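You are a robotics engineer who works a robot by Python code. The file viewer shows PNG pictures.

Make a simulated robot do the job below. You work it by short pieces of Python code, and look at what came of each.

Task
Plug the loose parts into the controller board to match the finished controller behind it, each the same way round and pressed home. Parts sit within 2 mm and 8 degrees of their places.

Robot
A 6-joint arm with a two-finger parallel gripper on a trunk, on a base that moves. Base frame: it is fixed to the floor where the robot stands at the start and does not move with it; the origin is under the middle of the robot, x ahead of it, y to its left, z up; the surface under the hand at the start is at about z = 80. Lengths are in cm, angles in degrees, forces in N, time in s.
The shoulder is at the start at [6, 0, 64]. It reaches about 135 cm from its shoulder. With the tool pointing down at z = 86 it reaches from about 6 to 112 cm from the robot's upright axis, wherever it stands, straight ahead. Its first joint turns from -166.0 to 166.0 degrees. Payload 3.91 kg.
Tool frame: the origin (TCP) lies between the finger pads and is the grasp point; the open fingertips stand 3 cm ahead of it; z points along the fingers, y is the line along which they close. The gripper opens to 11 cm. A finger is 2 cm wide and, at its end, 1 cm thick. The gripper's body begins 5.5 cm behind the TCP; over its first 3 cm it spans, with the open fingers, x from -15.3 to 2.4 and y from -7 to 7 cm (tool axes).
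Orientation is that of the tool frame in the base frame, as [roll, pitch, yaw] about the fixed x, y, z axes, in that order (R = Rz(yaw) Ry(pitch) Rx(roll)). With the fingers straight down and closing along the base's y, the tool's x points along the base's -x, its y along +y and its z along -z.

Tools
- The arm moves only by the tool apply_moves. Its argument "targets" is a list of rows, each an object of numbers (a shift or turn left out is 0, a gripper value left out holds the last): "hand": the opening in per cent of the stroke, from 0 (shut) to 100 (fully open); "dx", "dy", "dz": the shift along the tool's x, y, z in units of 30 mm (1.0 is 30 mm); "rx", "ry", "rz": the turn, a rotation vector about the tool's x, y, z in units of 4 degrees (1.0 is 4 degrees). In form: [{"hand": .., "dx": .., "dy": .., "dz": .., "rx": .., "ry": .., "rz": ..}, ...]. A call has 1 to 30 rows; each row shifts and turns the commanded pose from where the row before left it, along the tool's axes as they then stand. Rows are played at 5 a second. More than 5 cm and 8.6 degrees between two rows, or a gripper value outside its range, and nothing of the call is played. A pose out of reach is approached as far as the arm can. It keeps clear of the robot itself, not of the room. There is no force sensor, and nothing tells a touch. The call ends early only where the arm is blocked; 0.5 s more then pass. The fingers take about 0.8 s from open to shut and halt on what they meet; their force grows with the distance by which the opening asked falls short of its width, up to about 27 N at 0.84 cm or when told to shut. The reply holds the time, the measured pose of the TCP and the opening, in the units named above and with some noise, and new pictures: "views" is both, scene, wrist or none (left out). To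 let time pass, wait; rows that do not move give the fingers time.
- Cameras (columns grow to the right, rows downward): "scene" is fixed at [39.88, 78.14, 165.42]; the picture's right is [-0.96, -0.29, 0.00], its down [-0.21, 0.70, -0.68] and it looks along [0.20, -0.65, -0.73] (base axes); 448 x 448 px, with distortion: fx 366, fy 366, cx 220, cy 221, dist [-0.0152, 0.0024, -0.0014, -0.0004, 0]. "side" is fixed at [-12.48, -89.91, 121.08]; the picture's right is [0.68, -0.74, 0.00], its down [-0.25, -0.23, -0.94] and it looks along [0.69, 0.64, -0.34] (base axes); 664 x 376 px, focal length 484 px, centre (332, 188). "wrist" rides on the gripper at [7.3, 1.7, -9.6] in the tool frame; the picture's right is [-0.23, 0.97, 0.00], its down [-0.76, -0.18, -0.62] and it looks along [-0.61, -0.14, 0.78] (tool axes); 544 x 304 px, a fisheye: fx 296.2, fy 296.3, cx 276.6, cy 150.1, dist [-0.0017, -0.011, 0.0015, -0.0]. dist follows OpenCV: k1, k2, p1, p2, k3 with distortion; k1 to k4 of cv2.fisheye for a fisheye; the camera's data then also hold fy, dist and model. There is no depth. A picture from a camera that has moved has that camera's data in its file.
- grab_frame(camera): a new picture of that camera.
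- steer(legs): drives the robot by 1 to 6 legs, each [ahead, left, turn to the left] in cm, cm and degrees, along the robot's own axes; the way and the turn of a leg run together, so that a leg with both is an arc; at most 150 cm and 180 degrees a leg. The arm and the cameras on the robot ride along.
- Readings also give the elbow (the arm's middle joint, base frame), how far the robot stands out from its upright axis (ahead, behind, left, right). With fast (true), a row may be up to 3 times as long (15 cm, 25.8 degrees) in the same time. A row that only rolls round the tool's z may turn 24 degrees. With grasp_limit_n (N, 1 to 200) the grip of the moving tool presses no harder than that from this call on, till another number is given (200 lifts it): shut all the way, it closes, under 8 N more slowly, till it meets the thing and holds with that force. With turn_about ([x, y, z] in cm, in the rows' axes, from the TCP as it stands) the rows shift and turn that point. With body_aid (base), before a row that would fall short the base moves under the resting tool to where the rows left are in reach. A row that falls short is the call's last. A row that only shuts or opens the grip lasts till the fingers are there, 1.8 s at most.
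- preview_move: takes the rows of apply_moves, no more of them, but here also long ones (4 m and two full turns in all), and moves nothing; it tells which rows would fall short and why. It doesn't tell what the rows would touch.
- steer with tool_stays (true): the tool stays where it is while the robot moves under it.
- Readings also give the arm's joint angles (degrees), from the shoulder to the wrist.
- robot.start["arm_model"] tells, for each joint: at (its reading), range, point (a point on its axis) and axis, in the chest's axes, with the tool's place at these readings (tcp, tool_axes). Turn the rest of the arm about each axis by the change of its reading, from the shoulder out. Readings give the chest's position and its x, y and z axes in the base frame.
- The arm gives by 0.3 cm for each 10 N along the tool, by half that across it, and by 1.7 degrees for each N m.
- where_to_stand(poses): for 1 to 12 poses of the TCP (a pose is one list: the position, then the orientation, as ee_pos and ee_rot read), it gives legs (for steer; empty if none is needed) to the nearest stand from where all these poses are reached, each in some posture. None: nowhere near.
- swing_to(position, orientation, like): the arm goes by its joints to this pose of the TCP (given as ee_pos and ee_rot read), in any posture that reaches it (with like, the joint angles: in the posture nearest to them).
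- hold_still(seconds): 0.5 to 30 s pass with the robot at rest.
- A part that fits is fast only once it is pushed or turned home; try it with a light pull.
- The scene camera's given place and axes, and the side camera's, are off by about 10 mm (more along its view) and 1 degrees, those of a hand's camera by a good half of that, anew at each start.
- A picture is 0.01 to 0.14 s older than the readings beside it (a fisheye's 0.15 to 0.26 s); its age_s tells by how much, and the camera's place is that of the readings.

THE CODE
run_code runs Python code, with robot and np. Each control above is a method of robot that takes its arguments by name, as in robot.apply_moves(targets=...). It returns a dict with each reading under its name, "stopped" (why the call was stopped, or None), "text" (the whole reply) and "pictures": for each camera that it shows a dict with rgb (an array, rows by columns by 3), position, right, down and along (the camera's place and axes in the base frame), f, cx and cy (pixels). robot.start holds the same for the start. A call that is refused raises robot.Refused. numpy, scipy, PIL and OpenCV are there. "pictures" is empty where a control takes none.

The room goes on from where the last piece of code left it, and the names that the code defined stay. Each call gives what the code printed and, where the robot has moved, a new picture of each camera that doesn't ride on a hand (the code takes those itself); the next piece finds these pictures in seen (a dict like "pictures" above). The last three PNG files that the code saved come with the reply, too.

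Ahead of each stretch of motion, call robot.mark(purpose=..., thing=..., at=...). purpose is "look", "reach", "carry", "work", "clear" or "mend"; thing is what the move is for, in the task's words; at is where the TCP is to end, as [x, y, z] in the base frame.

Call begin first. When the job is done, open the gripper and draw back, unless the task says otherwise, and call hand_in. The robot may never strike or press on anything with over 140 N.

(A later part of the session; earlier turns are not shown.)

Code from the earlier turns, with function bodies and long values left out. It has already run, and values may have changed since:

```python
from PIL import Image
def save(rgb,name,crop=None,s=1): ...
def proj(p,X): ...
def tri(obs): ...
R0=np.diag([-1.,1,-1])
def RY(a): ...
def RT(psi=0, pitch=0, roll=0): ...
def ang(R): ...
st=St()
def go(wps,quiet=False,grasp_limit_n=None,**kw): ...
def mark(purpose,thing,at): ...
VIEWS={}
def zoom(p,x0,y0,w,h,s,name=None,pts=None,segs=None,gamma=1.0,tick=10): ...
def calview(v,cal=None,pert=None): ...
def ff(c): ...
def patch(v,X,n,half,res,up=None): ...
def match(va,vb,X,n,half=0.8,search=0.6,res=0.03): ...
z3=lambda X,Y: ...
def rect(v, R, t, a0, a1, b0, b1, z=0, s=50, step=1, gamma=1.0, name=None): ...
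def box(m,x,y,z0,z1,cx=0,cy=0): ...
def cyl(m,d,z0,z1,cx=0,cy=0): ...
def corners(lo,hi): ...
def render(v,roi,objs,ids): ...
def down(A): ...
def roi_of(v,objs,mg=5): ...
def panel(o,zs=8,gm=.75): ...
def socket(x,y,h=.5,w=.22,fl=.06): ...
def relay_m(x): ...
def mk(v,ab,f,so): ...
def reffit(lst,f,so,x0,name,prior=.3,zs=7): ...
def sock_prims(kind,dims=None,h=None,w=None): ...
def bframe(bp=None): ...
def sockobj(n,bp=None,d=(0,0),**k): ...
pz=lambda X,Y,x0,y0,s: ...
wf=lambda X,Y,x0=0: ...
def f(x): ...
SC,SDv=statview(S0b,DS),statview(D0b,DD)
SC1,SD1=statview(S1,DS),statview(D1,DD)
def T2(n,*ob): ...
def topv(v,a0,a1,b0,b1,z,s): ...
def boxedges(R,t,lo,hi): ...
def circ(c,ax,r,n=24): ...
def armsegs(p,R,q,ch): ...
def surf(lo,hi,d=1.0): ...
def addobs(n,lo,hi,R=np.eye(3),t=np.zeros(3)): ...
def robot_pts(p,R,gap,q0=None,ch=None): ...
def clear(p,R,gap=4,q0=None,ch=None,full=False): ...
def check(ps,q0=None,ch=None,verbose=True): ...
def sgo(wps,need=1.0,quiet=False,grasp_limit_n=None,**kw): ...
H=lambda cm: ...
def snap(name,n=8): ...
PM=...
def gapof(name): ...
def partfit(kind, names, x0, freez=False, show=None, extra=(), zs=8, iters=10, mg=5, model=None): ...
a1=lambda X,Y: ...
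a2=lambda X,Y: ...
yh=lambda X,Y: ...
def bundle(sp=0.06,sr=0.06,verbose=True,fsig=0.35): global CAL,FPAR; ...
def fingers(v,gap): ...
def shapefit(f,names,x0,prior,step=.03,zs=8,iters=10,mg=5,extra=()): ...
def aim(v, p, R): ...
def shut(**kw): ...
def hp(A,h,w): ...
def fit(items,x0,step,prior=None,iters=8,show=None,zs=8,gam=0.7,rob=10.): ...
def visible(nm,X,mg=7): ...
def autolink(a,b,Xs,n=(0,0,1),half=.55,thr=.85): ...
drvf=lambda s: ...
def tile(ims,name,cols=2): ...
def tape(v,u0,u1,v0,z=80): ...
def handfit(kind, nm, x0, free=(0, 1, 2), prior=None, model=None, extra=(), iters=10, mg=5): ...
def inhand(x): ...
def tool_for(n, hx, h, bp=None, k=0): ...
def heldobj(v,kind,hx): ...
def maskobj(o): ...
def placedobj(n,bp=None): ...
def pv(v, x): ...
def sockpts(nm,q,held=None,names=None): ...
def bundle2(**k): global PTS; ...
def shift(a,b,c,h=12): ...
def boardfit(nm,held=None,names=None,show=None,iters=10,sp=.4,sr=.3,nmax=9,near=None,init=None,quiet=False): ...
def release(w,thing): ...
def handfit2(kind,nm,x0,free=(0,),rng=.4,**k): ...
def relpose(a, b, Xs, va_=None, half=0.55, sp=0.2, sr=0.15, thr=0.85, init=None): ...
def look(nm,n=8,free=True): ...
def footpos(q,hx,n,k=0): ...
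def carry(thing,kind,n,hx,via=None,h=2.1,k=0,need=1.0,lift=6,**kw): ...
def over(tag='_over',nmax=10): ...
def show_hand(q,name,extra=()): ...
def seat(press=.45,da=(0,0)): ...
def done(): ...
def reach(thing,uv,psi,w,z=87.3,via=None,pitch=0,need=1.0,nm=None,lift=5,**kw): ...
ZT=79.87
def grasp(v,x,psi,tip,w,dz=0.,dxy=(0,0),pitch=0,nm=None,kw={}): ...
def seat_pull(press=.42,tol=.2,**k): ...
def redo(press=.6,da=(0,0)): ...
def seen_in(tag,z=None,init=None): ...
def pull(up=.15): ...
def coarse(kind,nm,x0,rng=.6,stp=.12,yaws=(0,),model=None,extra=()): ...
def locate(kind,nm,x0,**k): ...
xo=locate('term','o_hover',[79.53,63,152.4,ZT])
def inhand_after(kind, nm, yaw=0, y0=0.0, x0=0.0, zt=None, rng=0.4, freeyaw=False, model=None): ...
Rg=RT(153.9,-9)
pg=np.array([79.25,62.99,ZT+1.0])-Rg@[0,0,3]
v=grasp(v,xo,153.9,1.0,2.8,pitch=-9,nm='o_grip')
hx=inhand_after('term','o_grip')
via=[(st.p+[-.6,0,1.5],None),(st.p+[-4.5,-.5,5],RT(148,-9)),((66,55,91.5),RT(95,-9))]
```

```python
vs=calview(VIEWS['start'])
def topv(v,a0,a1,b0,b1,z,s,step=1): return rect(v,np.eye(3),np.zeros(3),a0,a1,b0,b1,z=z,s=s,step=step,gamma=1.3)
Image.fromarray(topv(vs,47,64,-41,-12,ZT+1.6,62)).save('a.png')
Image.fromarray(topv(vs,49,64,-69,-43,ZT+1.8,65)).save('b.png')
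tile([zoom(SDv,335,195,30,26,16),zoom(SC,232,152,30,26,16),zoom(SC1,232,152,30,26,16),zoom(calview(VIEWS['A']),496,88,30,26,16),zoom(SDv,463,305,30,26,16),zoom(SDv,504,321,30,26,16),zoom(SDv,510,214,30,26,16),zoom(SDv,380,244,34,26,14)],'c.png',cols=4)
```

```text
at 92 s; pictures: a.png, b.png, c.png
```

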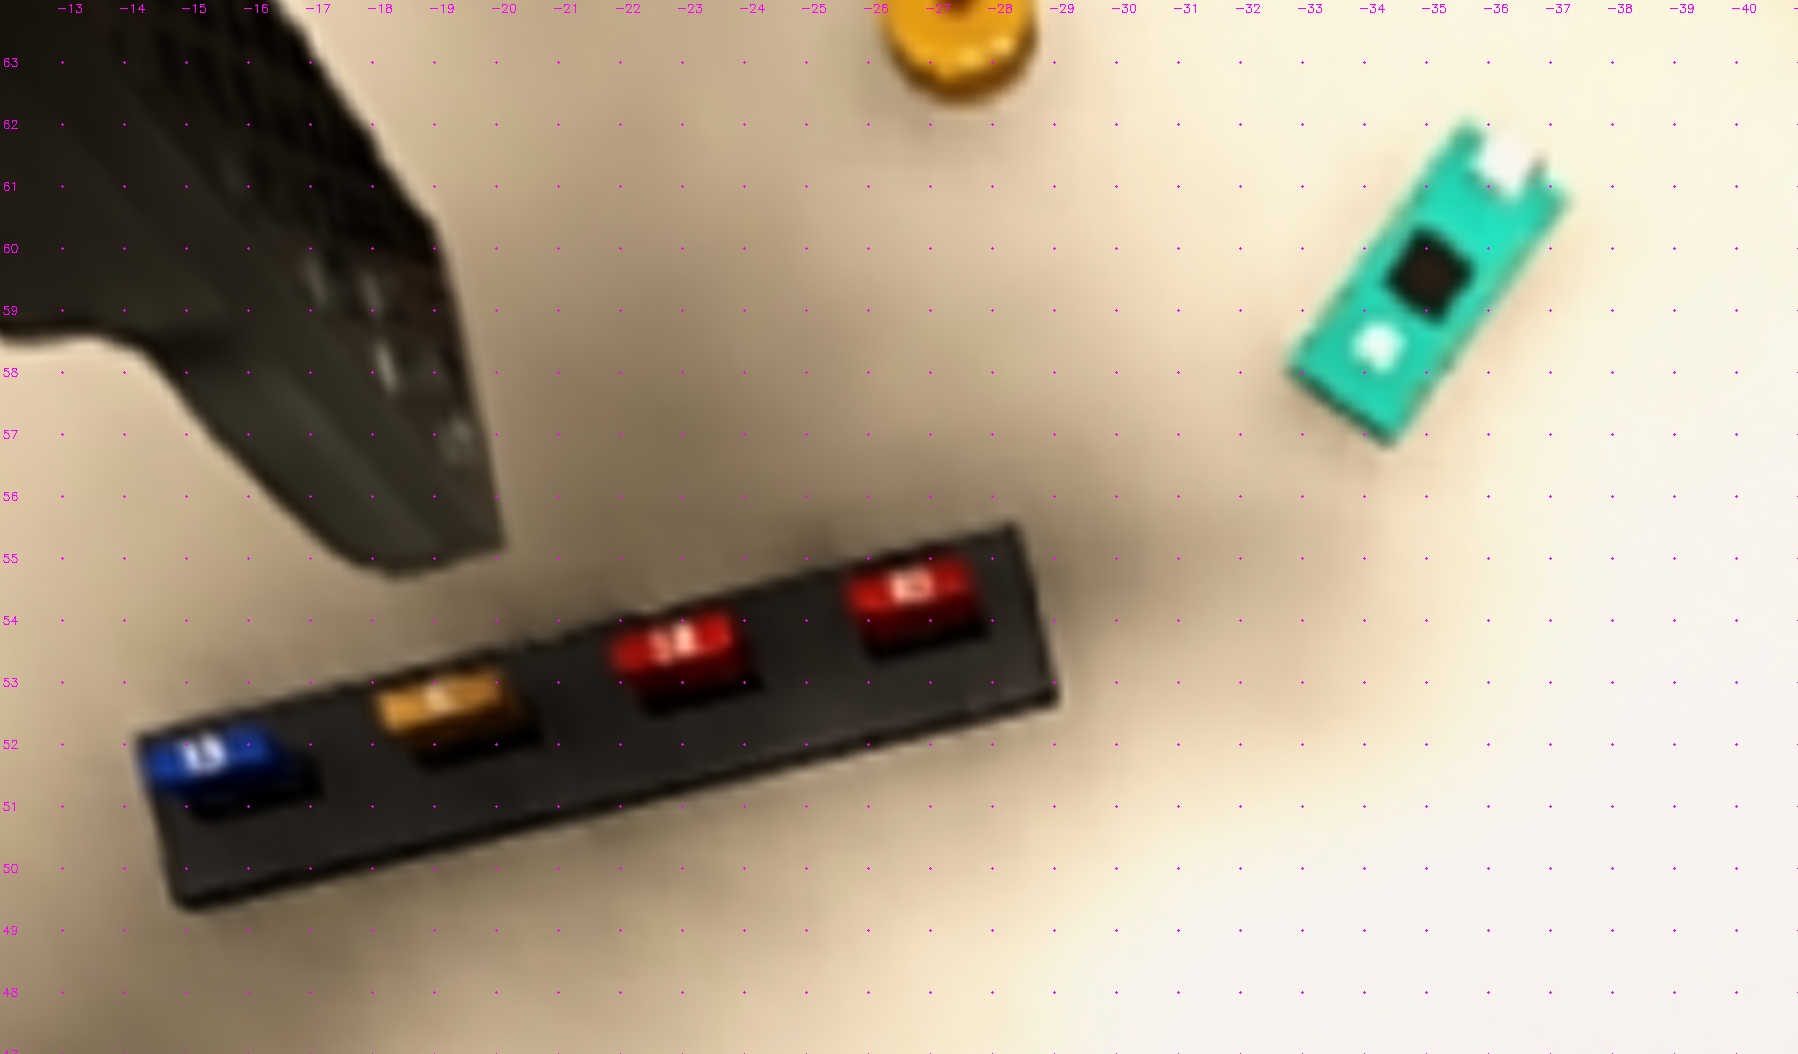

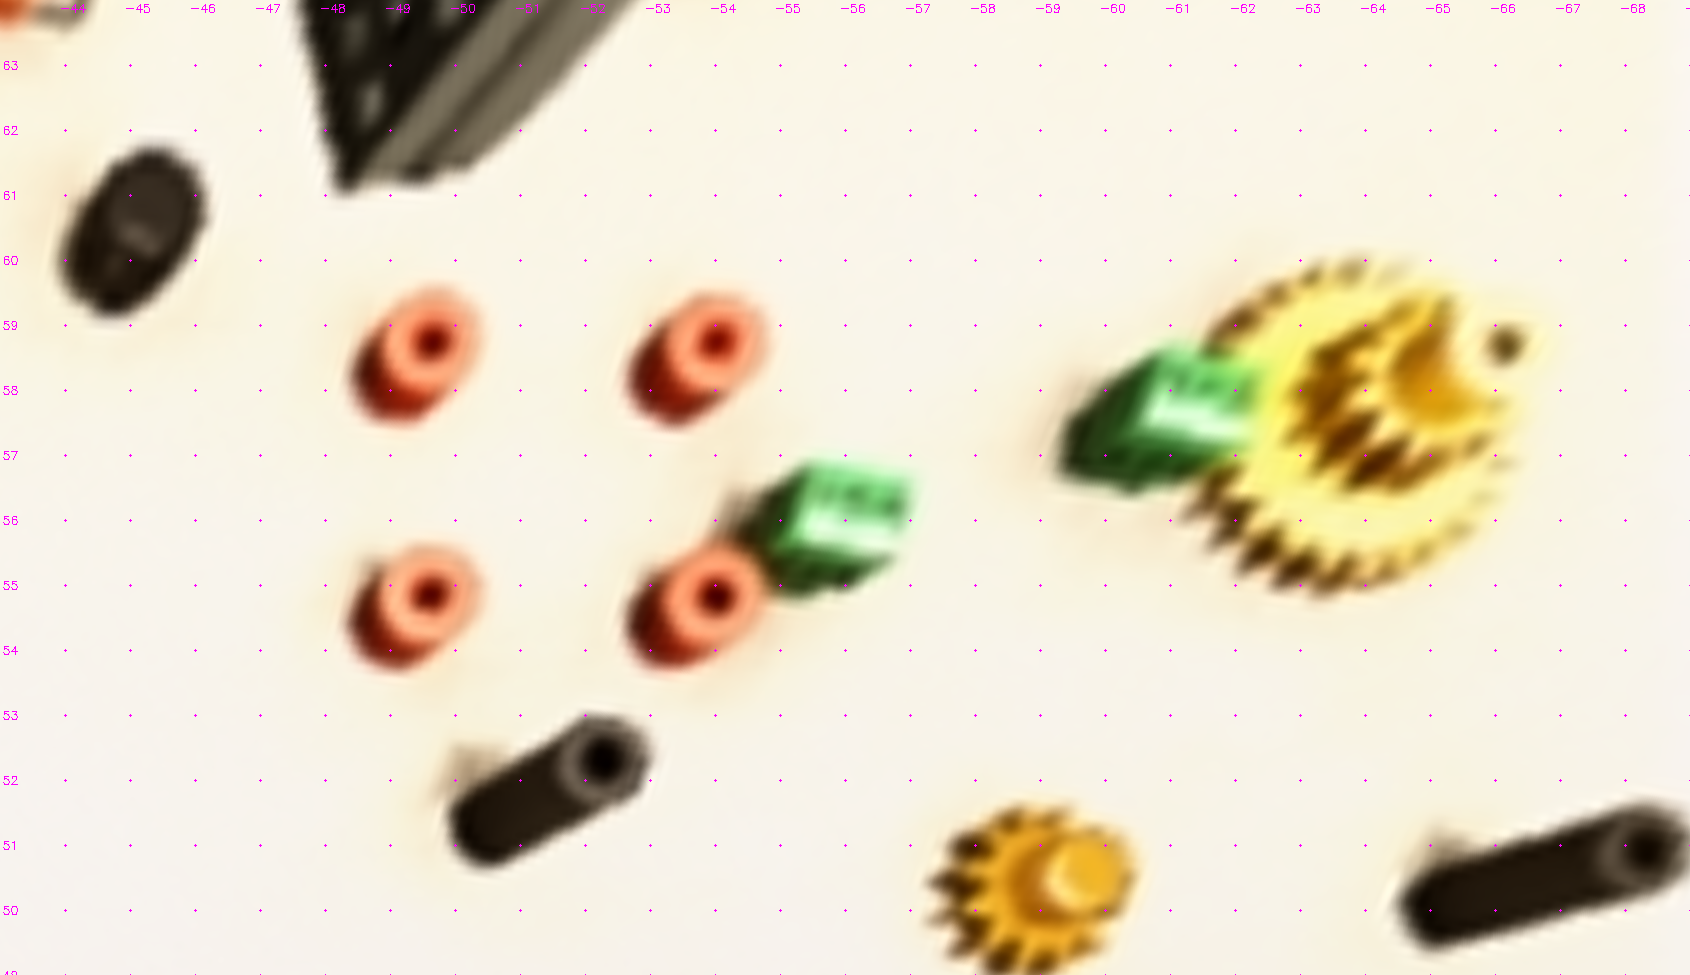

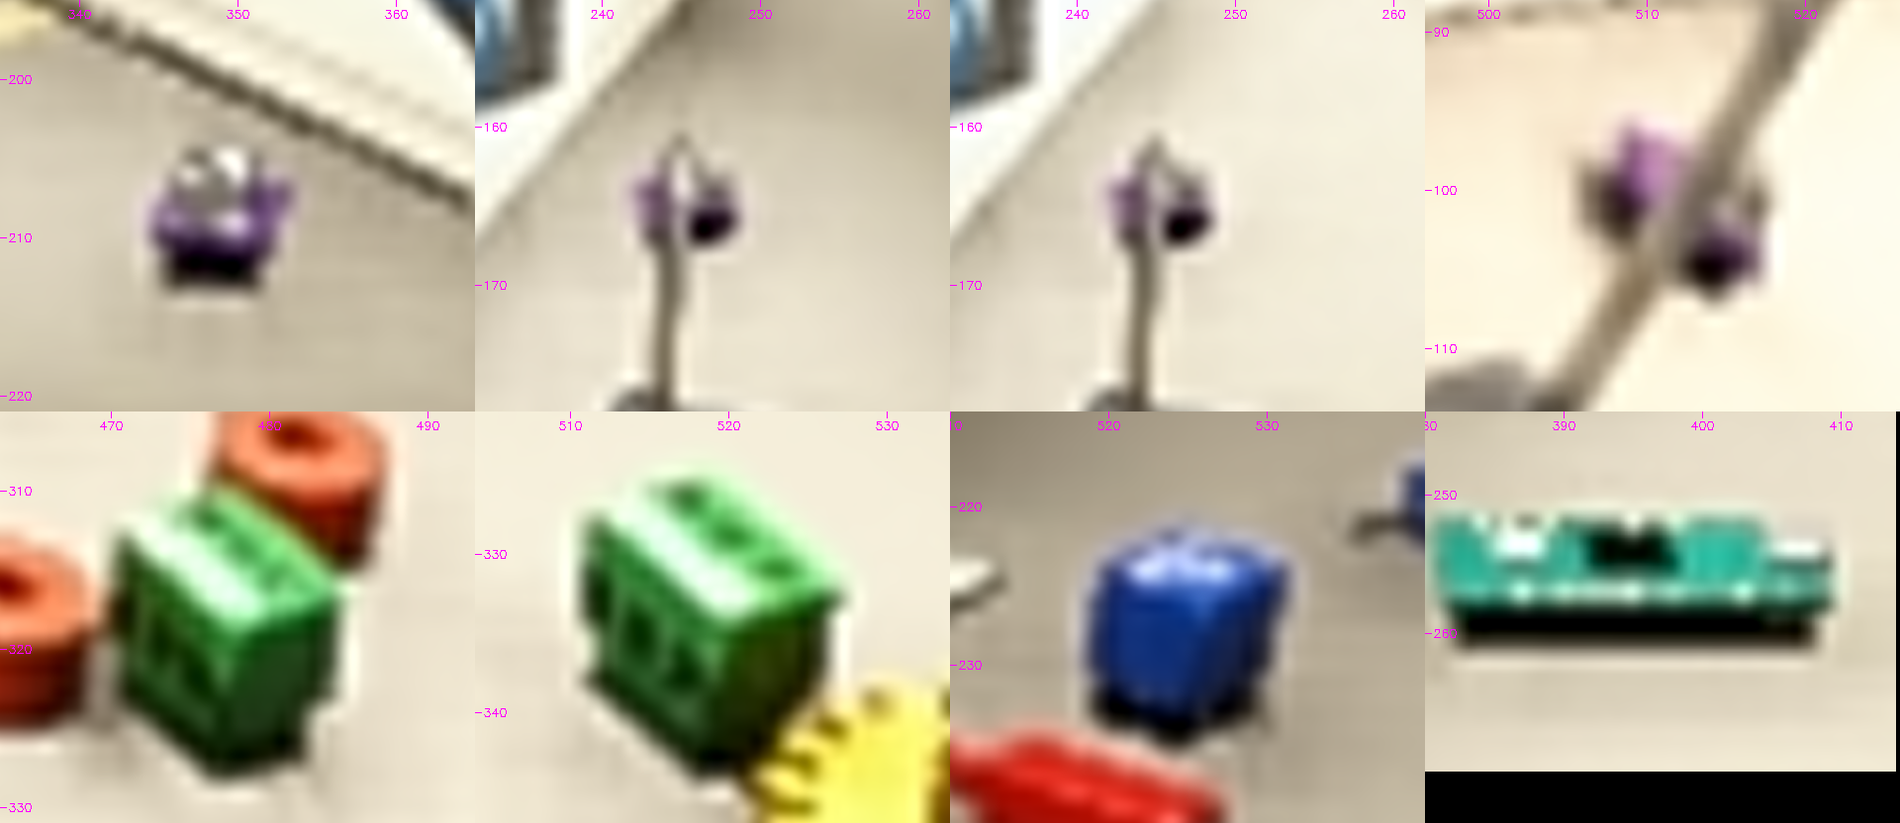

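```python
done()
Rf=RT(-77)
v=reach('red 10 A fuse',(54.1,-26.8),-77,2.2,z=87.8,via=[(st.p+[0,0,6],None),((58,10,94.5),RT(-45)),((55,-14,94.5),RT(-72))],nm='f_hover',blend=6,wmax=8.4)
save(v['rgb'],'a.png',None,3)
```

```text
rows 21 nearest [(2.6, 'brown', 'model', 0), (3.2, 'finger', 'pin2', 11), (3.4, 'finger', 'pin0', 9)] joint margin 32 ik 0.00
t97.9 n21 cmd [ 54.225 -26.8    87.72 ] [-77.  -0.   0.] err [-0.039  0.143  0.17 ] [ 0.217 -0.052  0.2  ] gap 2.3
at 98 s; pictures: scene, side, a.png
```

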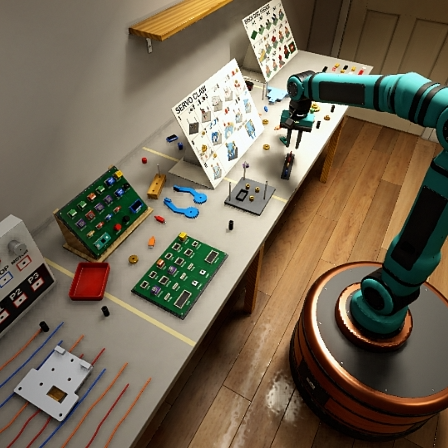

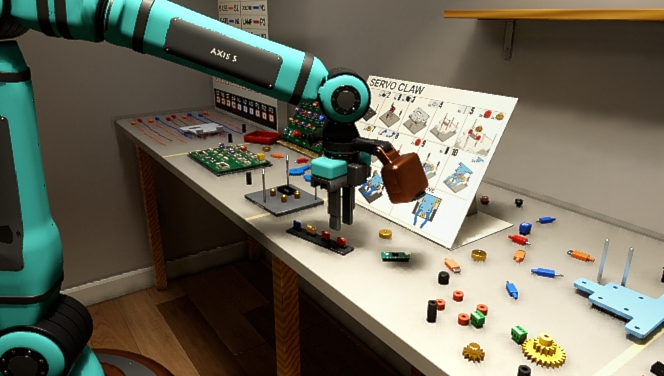

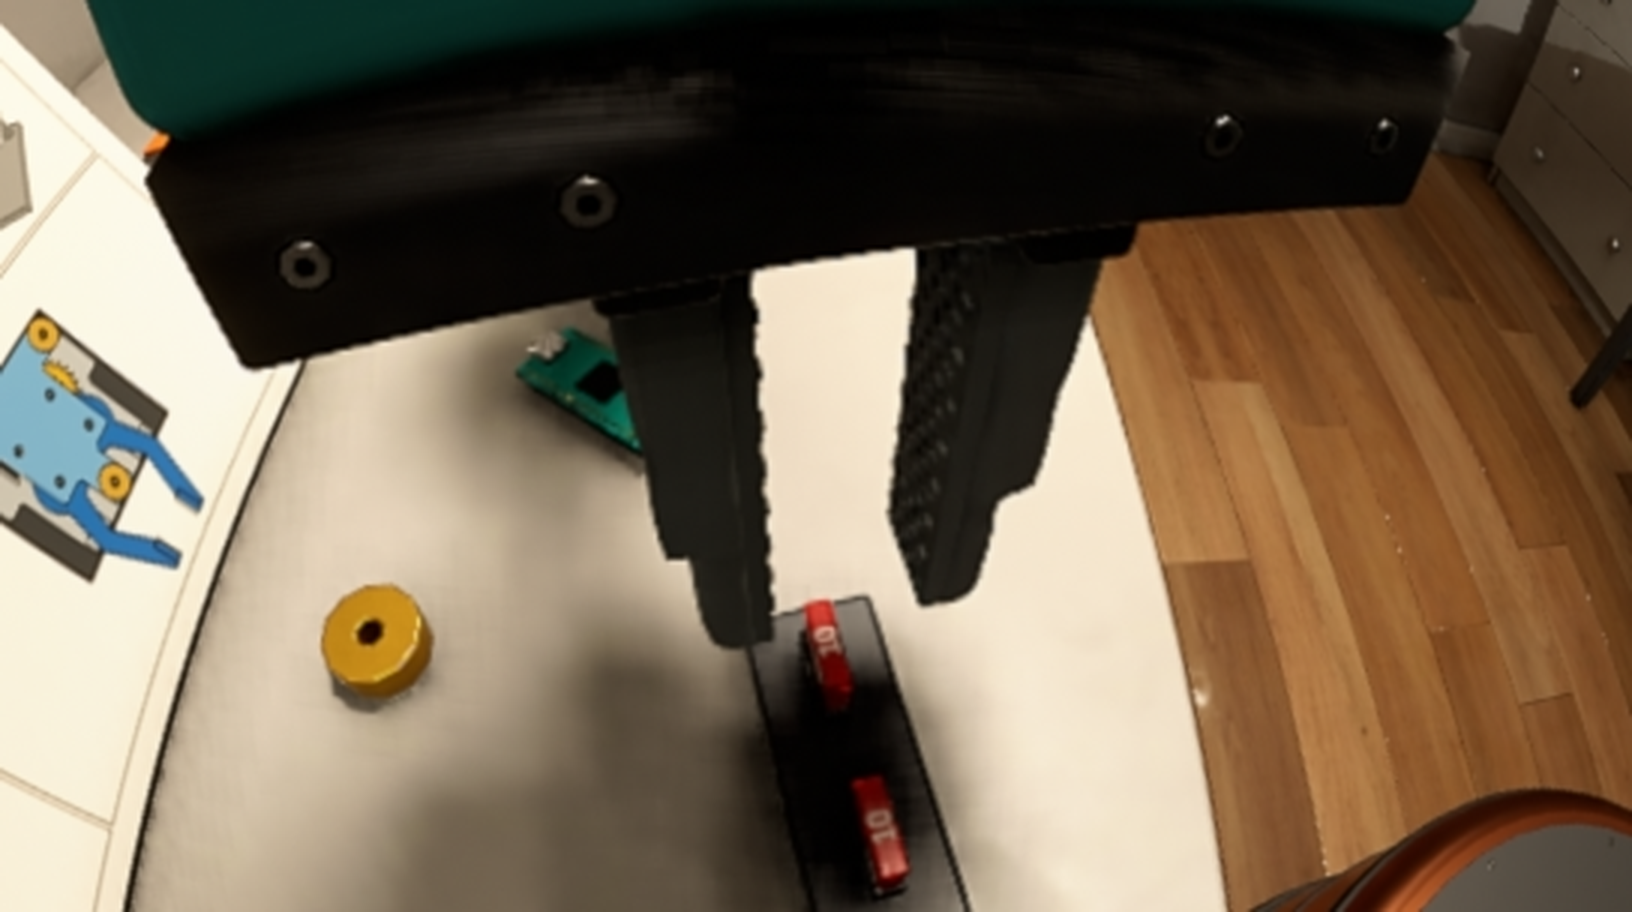

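```python
PM['fuse']=[box('body',.53,1.92,.62,1.85),box('blade',.13,1.45,0,.62)]
FT=[box('body',.53,1.92,.62,1.85),box('txt',.3,.6,1.85,1.855)]
P_=[];FX=[]
for u0,v0,uv1,uv2 in[(54.1,-26.8,None,z3(825,640)),(53.2,-23.1,None,z3(880,825))]:
    us=proj(vs,[(54.55,-26.7,ZT+1.6),(53.65,-22.85,ZT+1.6)][len(FX)])[0]
    X,e=tri([(vs,us),(v,uv2)]);print(X,e)
    x=partfit('fuse',['f_hover','start'],[X[0],X[1],13,X[2]-1.85],freez=True,model=FT);FX.append(x);P_+=panel(fit.out[0],9)+panel(fit.out[1],9)
print(tri([(vs,proj(vs,(64.0,-27.4,ZT+1.6))[0]),(v,z3(370,631))]))
tile(P_,'b.png',cols=4);zoom(SDv,280,212,80,50,16,'a.png',gamma=.6);
```

```text
[ 54.215 -26.807  82.202] [array([-0.1,  0.2]), array([-0.4, -0.3])]
fuse [ 54.161 -26.779  12.075  80.375] sd [0.006 0.012 0.516 0.018] rms 7.3
[ 53.309 -23.072  82.296] [array([-0.1,  0.1]), array([-0.2, -0.2])]
fuse [ 53.286 -23.106  11.725  80.38 ] sd [0.005 0.006 0.501 0.016] rms 6.7
(array([ 64.375, -27.327,  80.955]), [array([ 0., -0.]), array([0.1, 0. ])])
at 98 s; pictures: b.png, a.png
```

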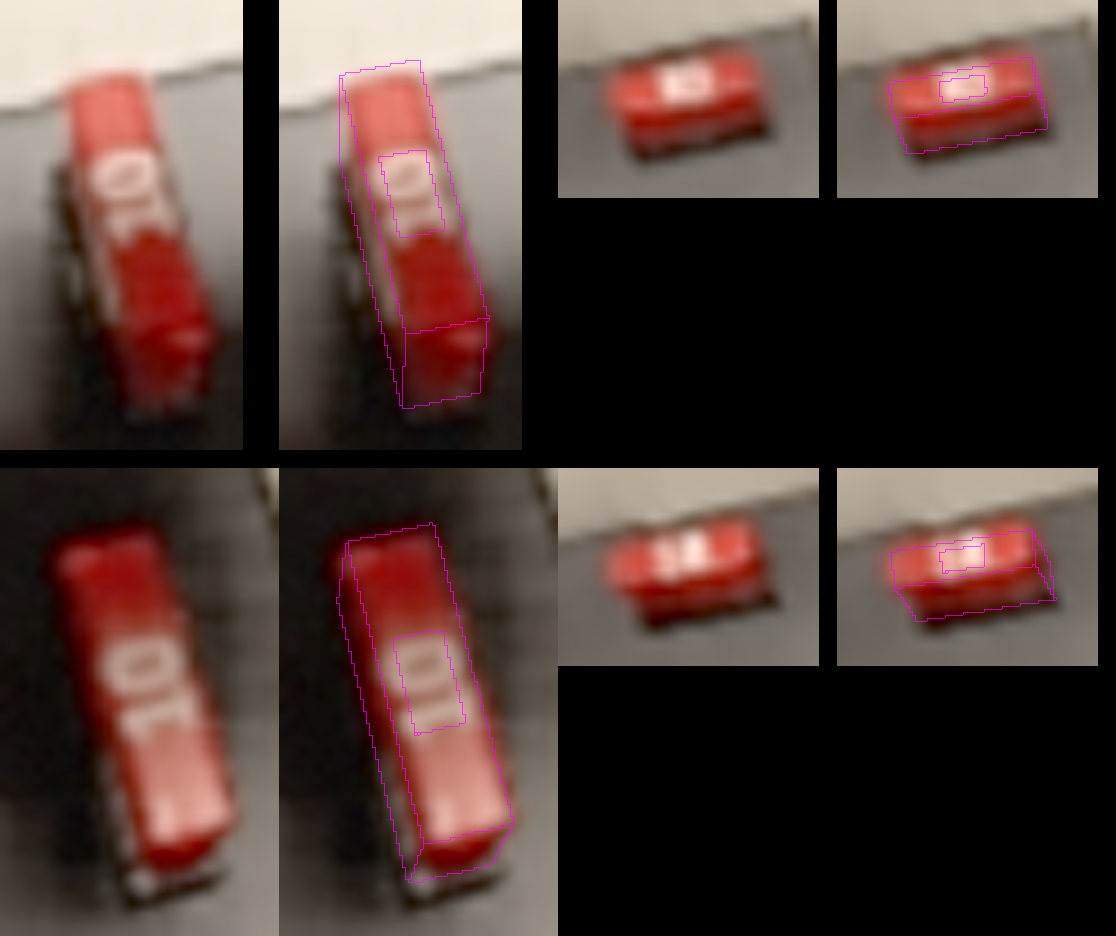

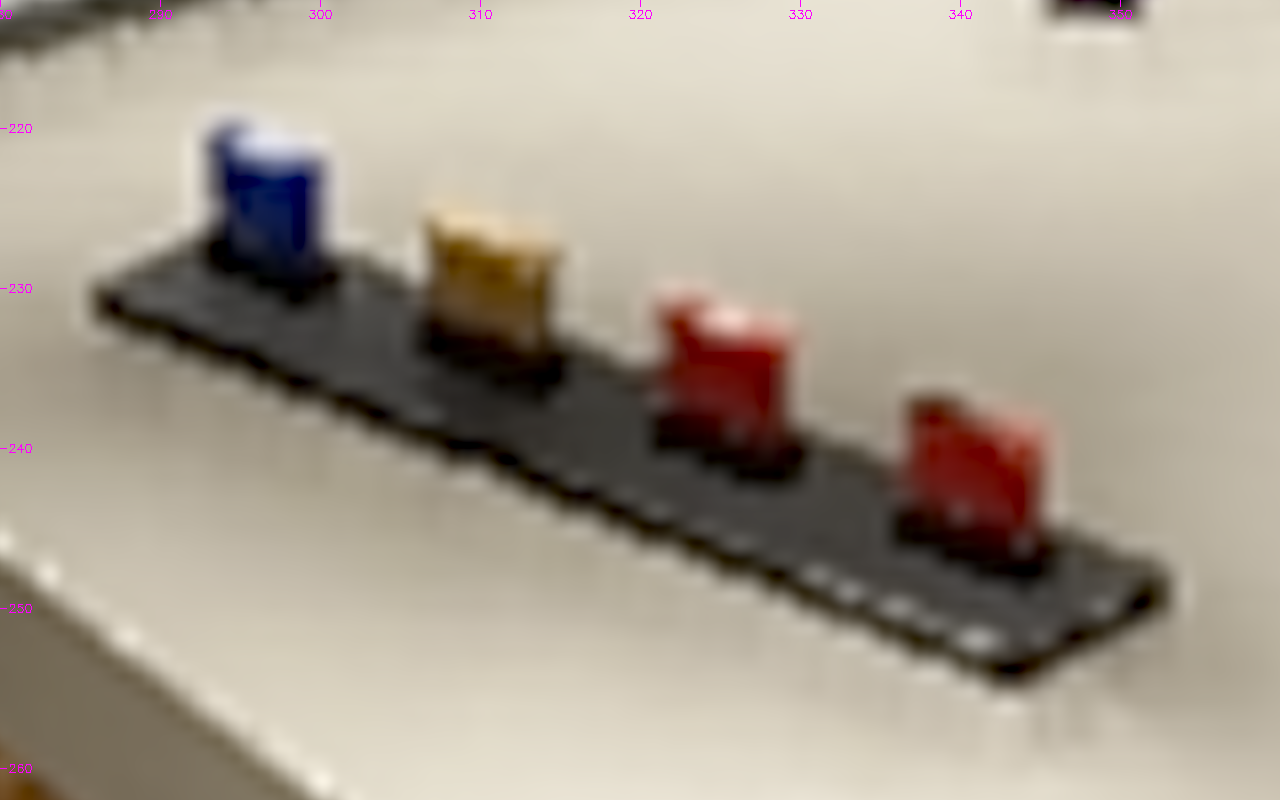

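```python
ZF=80.38
x=partfit('fuse',['f_hover'],[54.16,-26.78,13,ZF],model=FT)
v=grasp(v,x,-77,ZF-ZT+.95,1.6,nm='f_grip')
hx=inhand_after('fuse','f_grip',yaw=90,zt=ZF)
zoom(v,230,130,110,120,8,'a.png',gamma=.7);
```

```text
fuse [ 54.138 -26.737  12.667  80.38 ] sd [0.007 0.013 0.534] rms 6.7
t100.4 n1 cmd [ 54.255 -26.775  84.255] [-77.156   0.297   0.015] err [-0.208  0.293  0.145] [ 0.196  0.029 -0.244] gap 0.43
in hand [-0.113  0.    90.     3.938  0.297] slide [-0.109] tips over foot 0.94 rms 4.6 gap 0.44
at 101 s; pictures: scene, side, c.png, a.png
```

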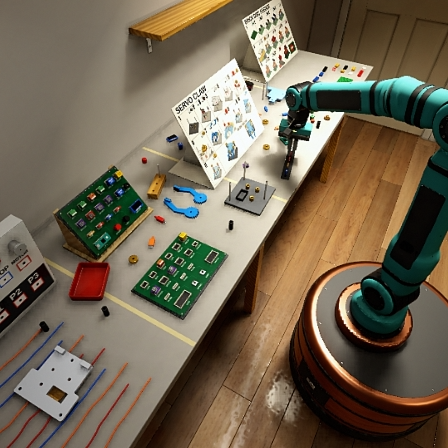

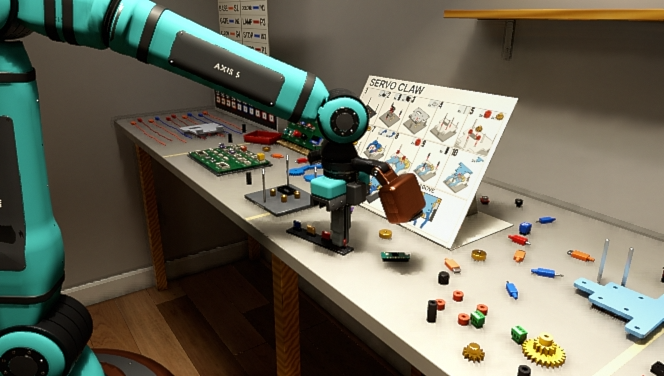

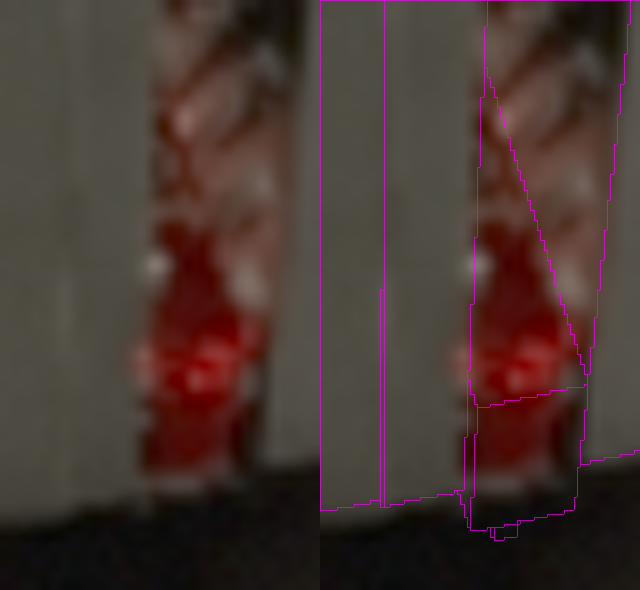

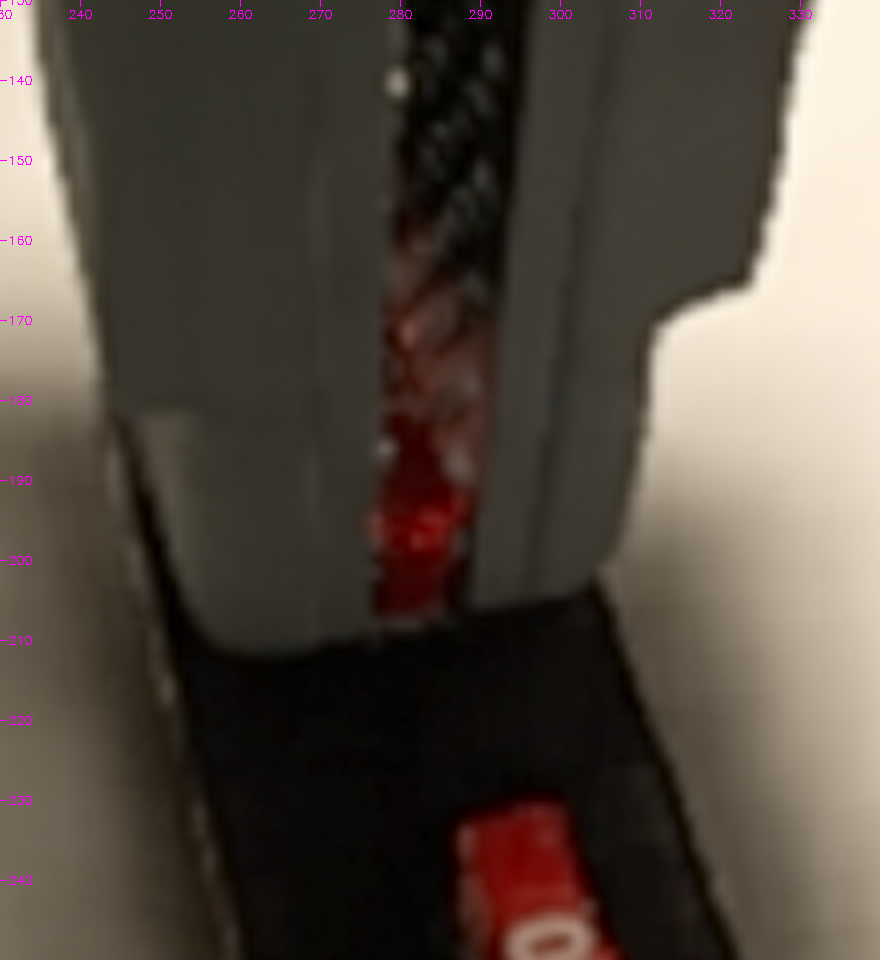

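```python
n1=partfit('fuse',['f_hover'],[53.28,-23.1,13,ZF],model=FT);P_=panel(fit.out[0],9)
n2=partfit('fuse',['f_grip'],coarse('fuse','f_grip',n1,rng=.24,stp=.08,model=FT),model=FT);P_+=panel(fit.out[0],9);tile(P_,'b.png',cols=4)
c=np.r_[x[:2]+n2[:2]-n1[:2],ZF];t=v['tR'].T@(c-v['tp']);print('in tool',t)
mark('carry','red 10 A fuse',(59,36,85.2))
go([(st.p+[0,0,1.4],None)],acc=.3,vmax=.5,vend=.5)
v=look('f_up');zoom(v,200,130,170,174,6,'a.png',gamma=.7);
```

```text
fuse [ 53.258 -23.109  13.533  80.38 ] sd [0.006 0.006 0.482] rms 6.1
fuse [ 53.321 -23.172  13.346  80.38 ] sd [0.004 0.005 0.371] rms 6.1
in tool [-0.09   0.047  3.939]
t102.1 n4 cmd [ 54.255 -26.775  85.655] [-77.156   0.297   0.015] err [-0.176  0.239  0.125] [ 0.196  0.029 -0.244] gap 0.44
at 103 s; pictures: scene, side, b.png, a.png
```

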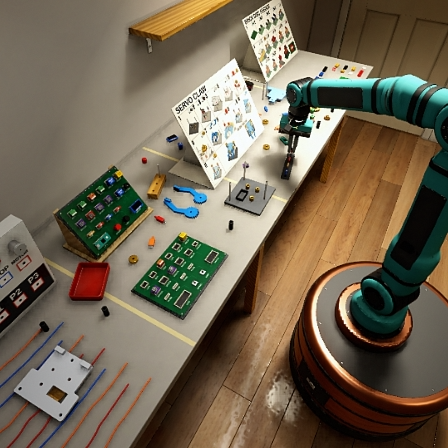

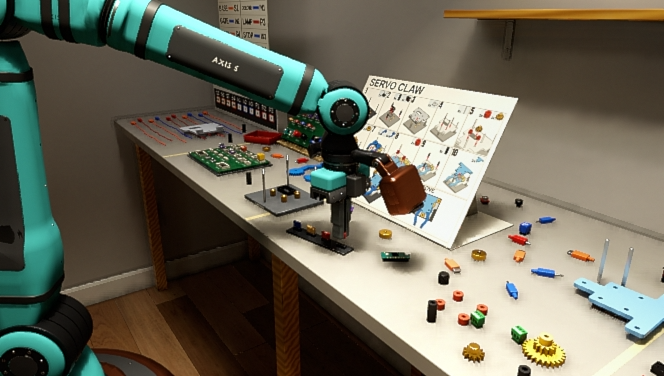

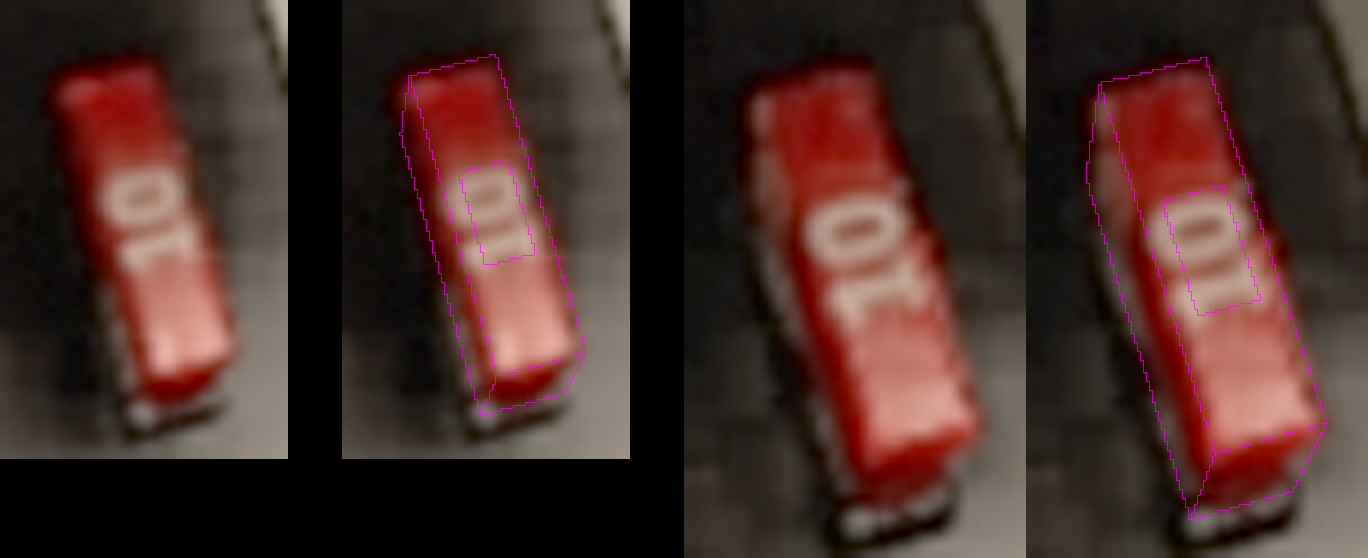

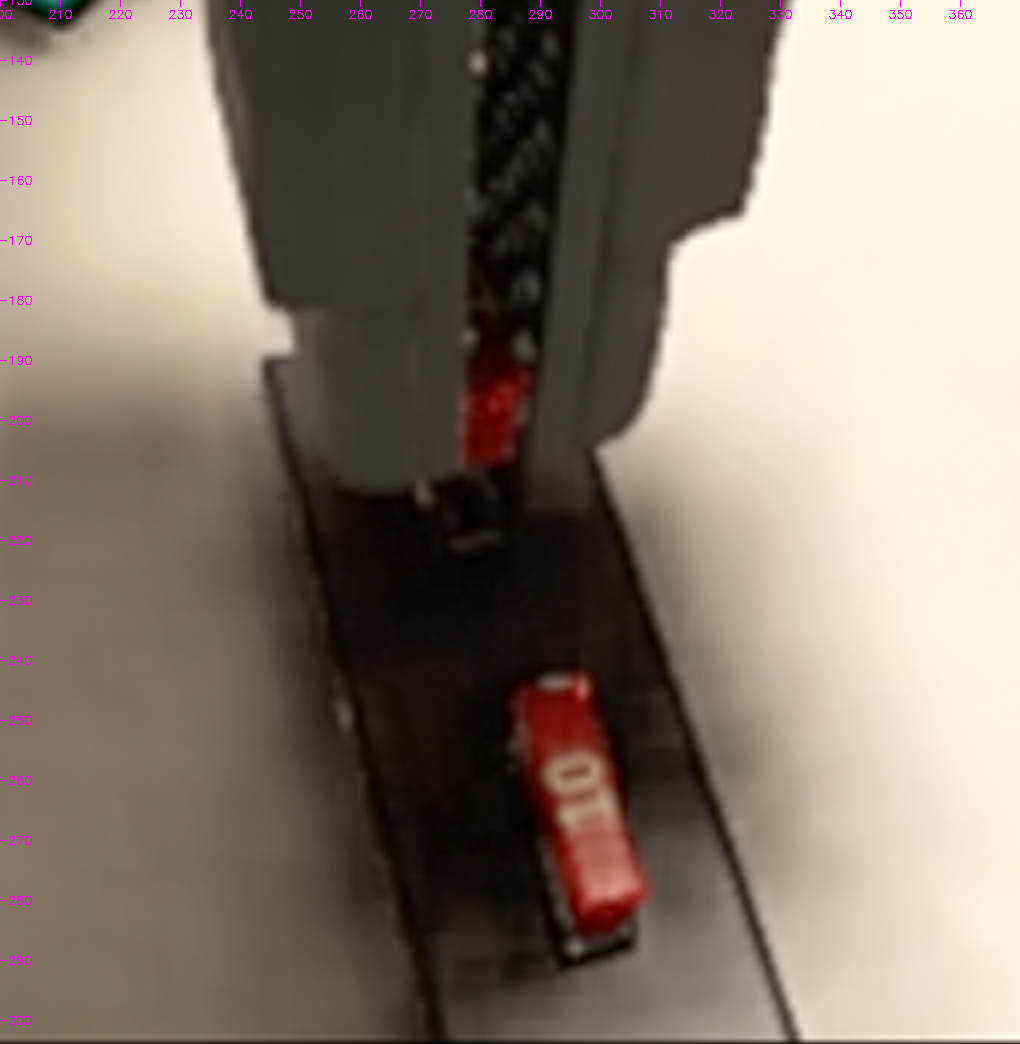

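```python
PM['fuse']=[box('body',.53,1.92,1.55,1.85),box('body',.5,1.8,.62,1.55),box('blade',.13,1.45,0,.62)]
hx=np.array([.06,0,90,3.94,.3]);hxf=hx.copy()
q=carry('red 10 A fuse','fuse','fuse4',hx,via=[(st.p+[0,0,4],None),((55,-12,95.3),RT(-80)),((58,14,95.3),RT(-88))],blend=6)
save(q['rgb'],'c.png',None,3)
```

```text
rows 20 nearest [(3.9, 'finger', 'pin2', 7), (5.1, 'finger', 'pin0', 9), (6.5, 'finger', 'pin1', 7)] joint margin 34 ik 0.00
t107.9 n20 cmd [59.148 35.952 87.206] [-90.149   0.3     0.   ] err [-0.116  0.161  0.144] [ 0.001  0.2   -0.052] gap 0.44
board 9 [0.015 0.098 0.028 0.015 0.016 0.05 ] sd [0.003 0.003 0.005 0.029 0.023 0.017] rms 6.8
gap 0.44 seen-cmd [-0.151  0.057  0.125]
foot vs socket (a,b,h) [-0.044  0.048  2.145] yaw,pitch,roll [-0.113  0.267 -0.127]
at 108 s; pictures: scene, side, b.png, a.png, c.png
```

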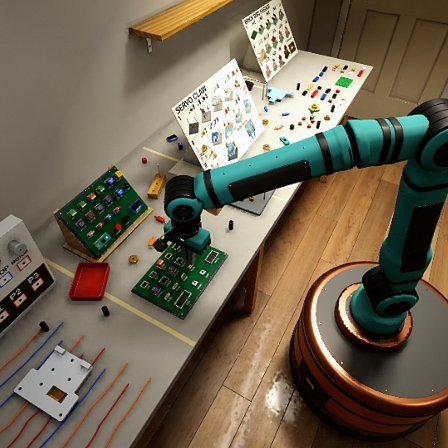

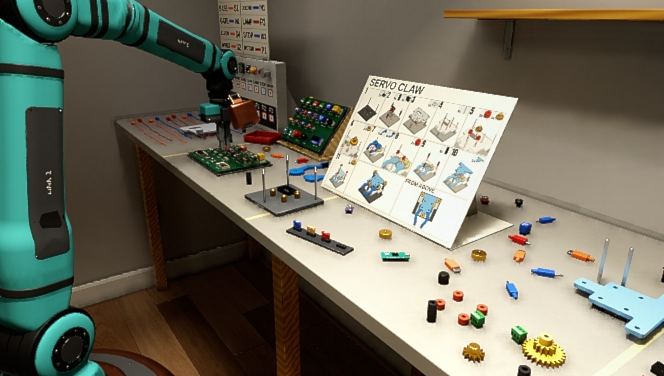

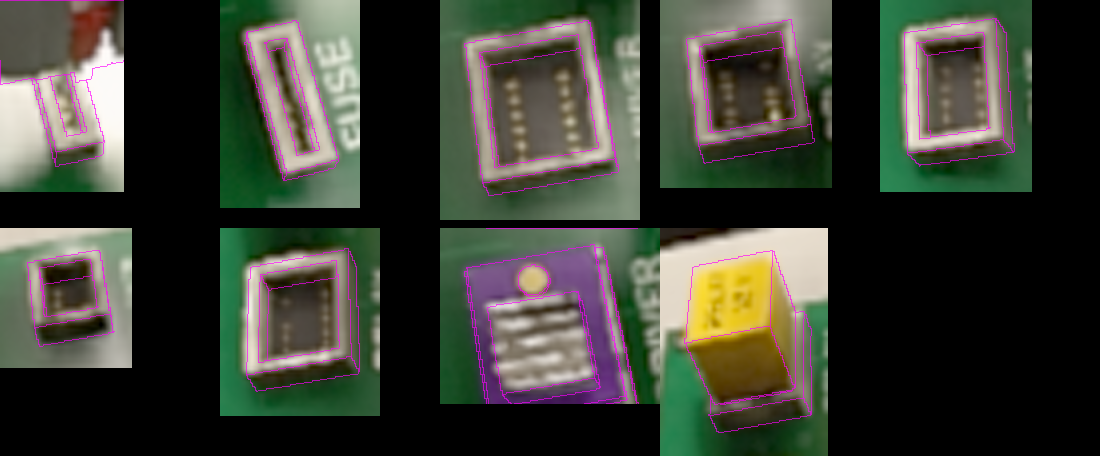

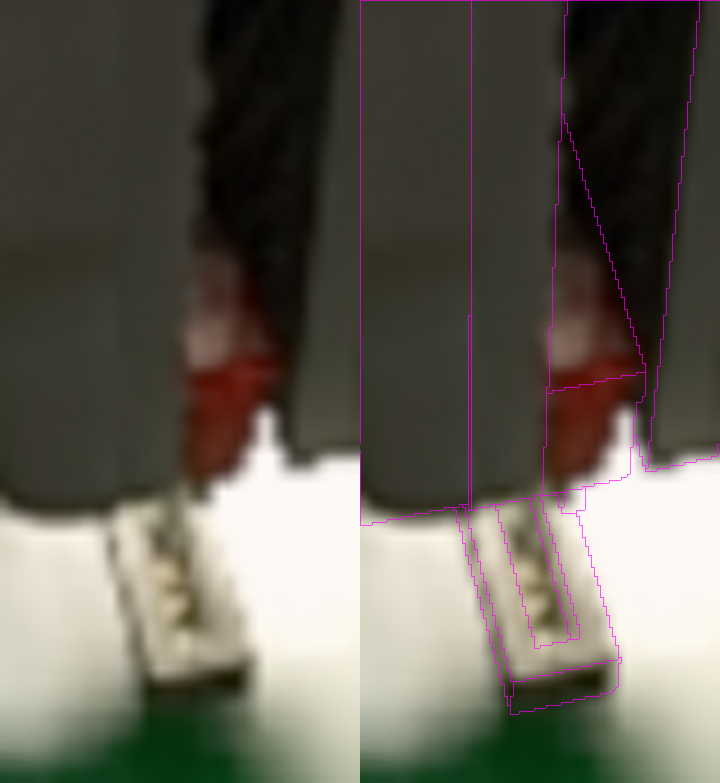

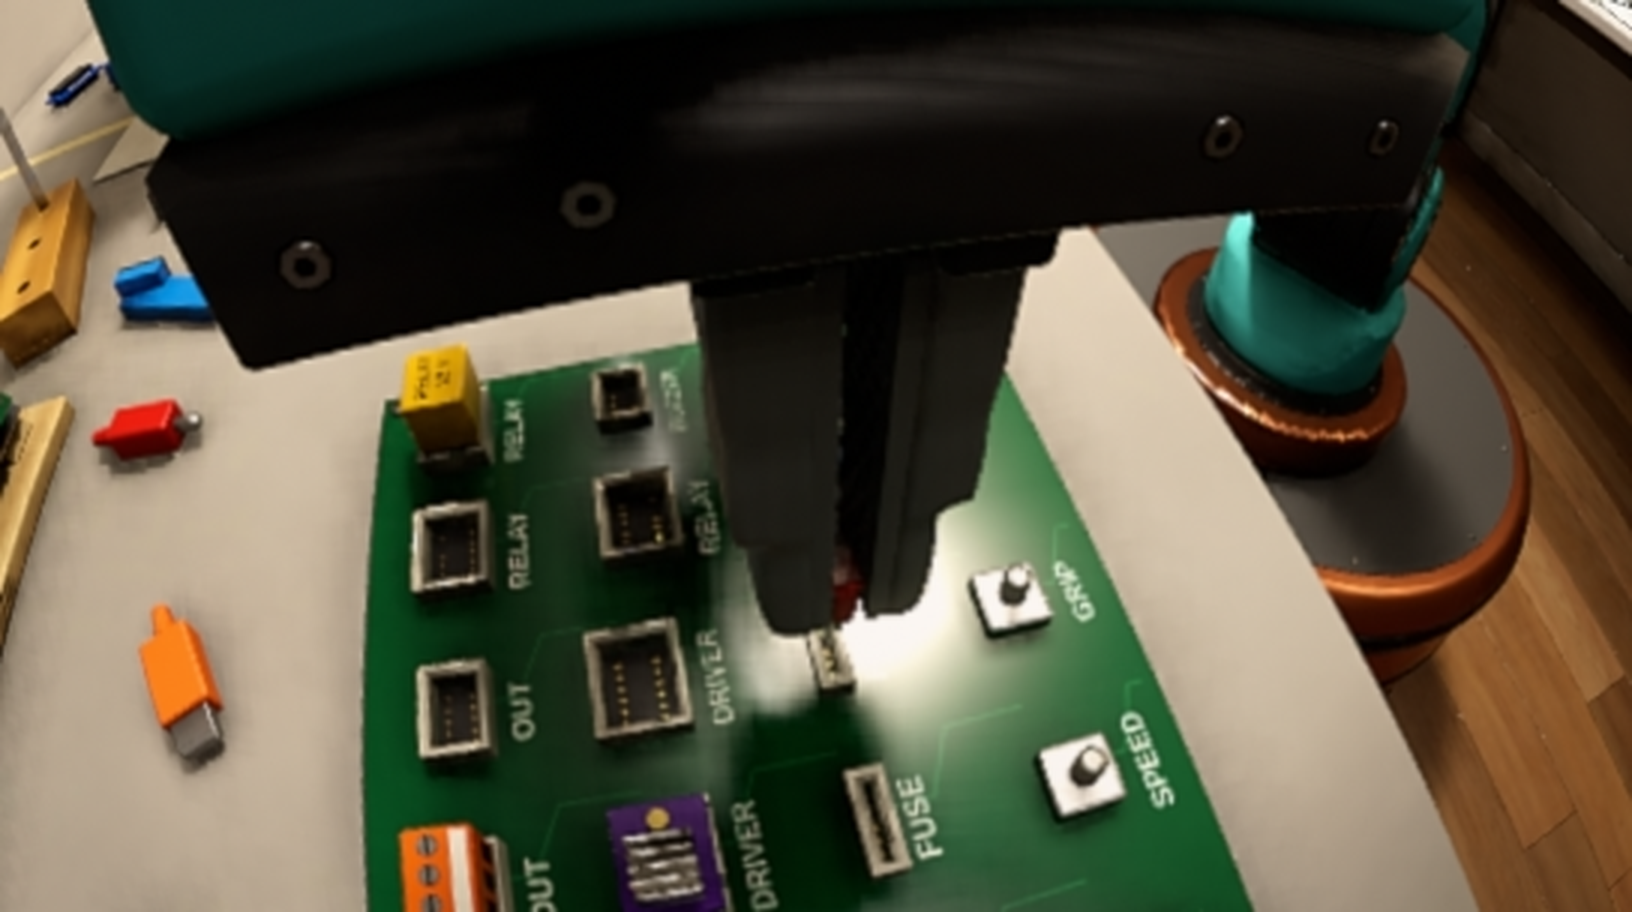

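```python
seat_pull(.5)
```

```text
t110.2 n8 cmd [59.174 35.895 84.592] [-90.036   0.174  -0.267] err [-0.1    0.165  0.528] [ 0.174 -0.033 -0.163] gap 0.44
foot vs socket (a,b,h) [ 0.001  0.049 -0.032] yaw,pitch,roll [-0.135  0.096  0.095]
give [0.008 0.043 0.438] by readings 0.41 rms 6.4 gap 0.44 tool over board 3.908
foot vs socket (a,b,h) [ 0.005  0.051 -0.035] yaw,pitch,roll [-0.144  0.2    0.154]
give [ 0.019  0.04  -0.153] by readings -0.19 rms 6.3 gap 0.44 tool over board 3.905
rose by -0.003 picture shift [ 0.   -0.12]
at 112 s; pictures: scene, side, a.png, c.png
```

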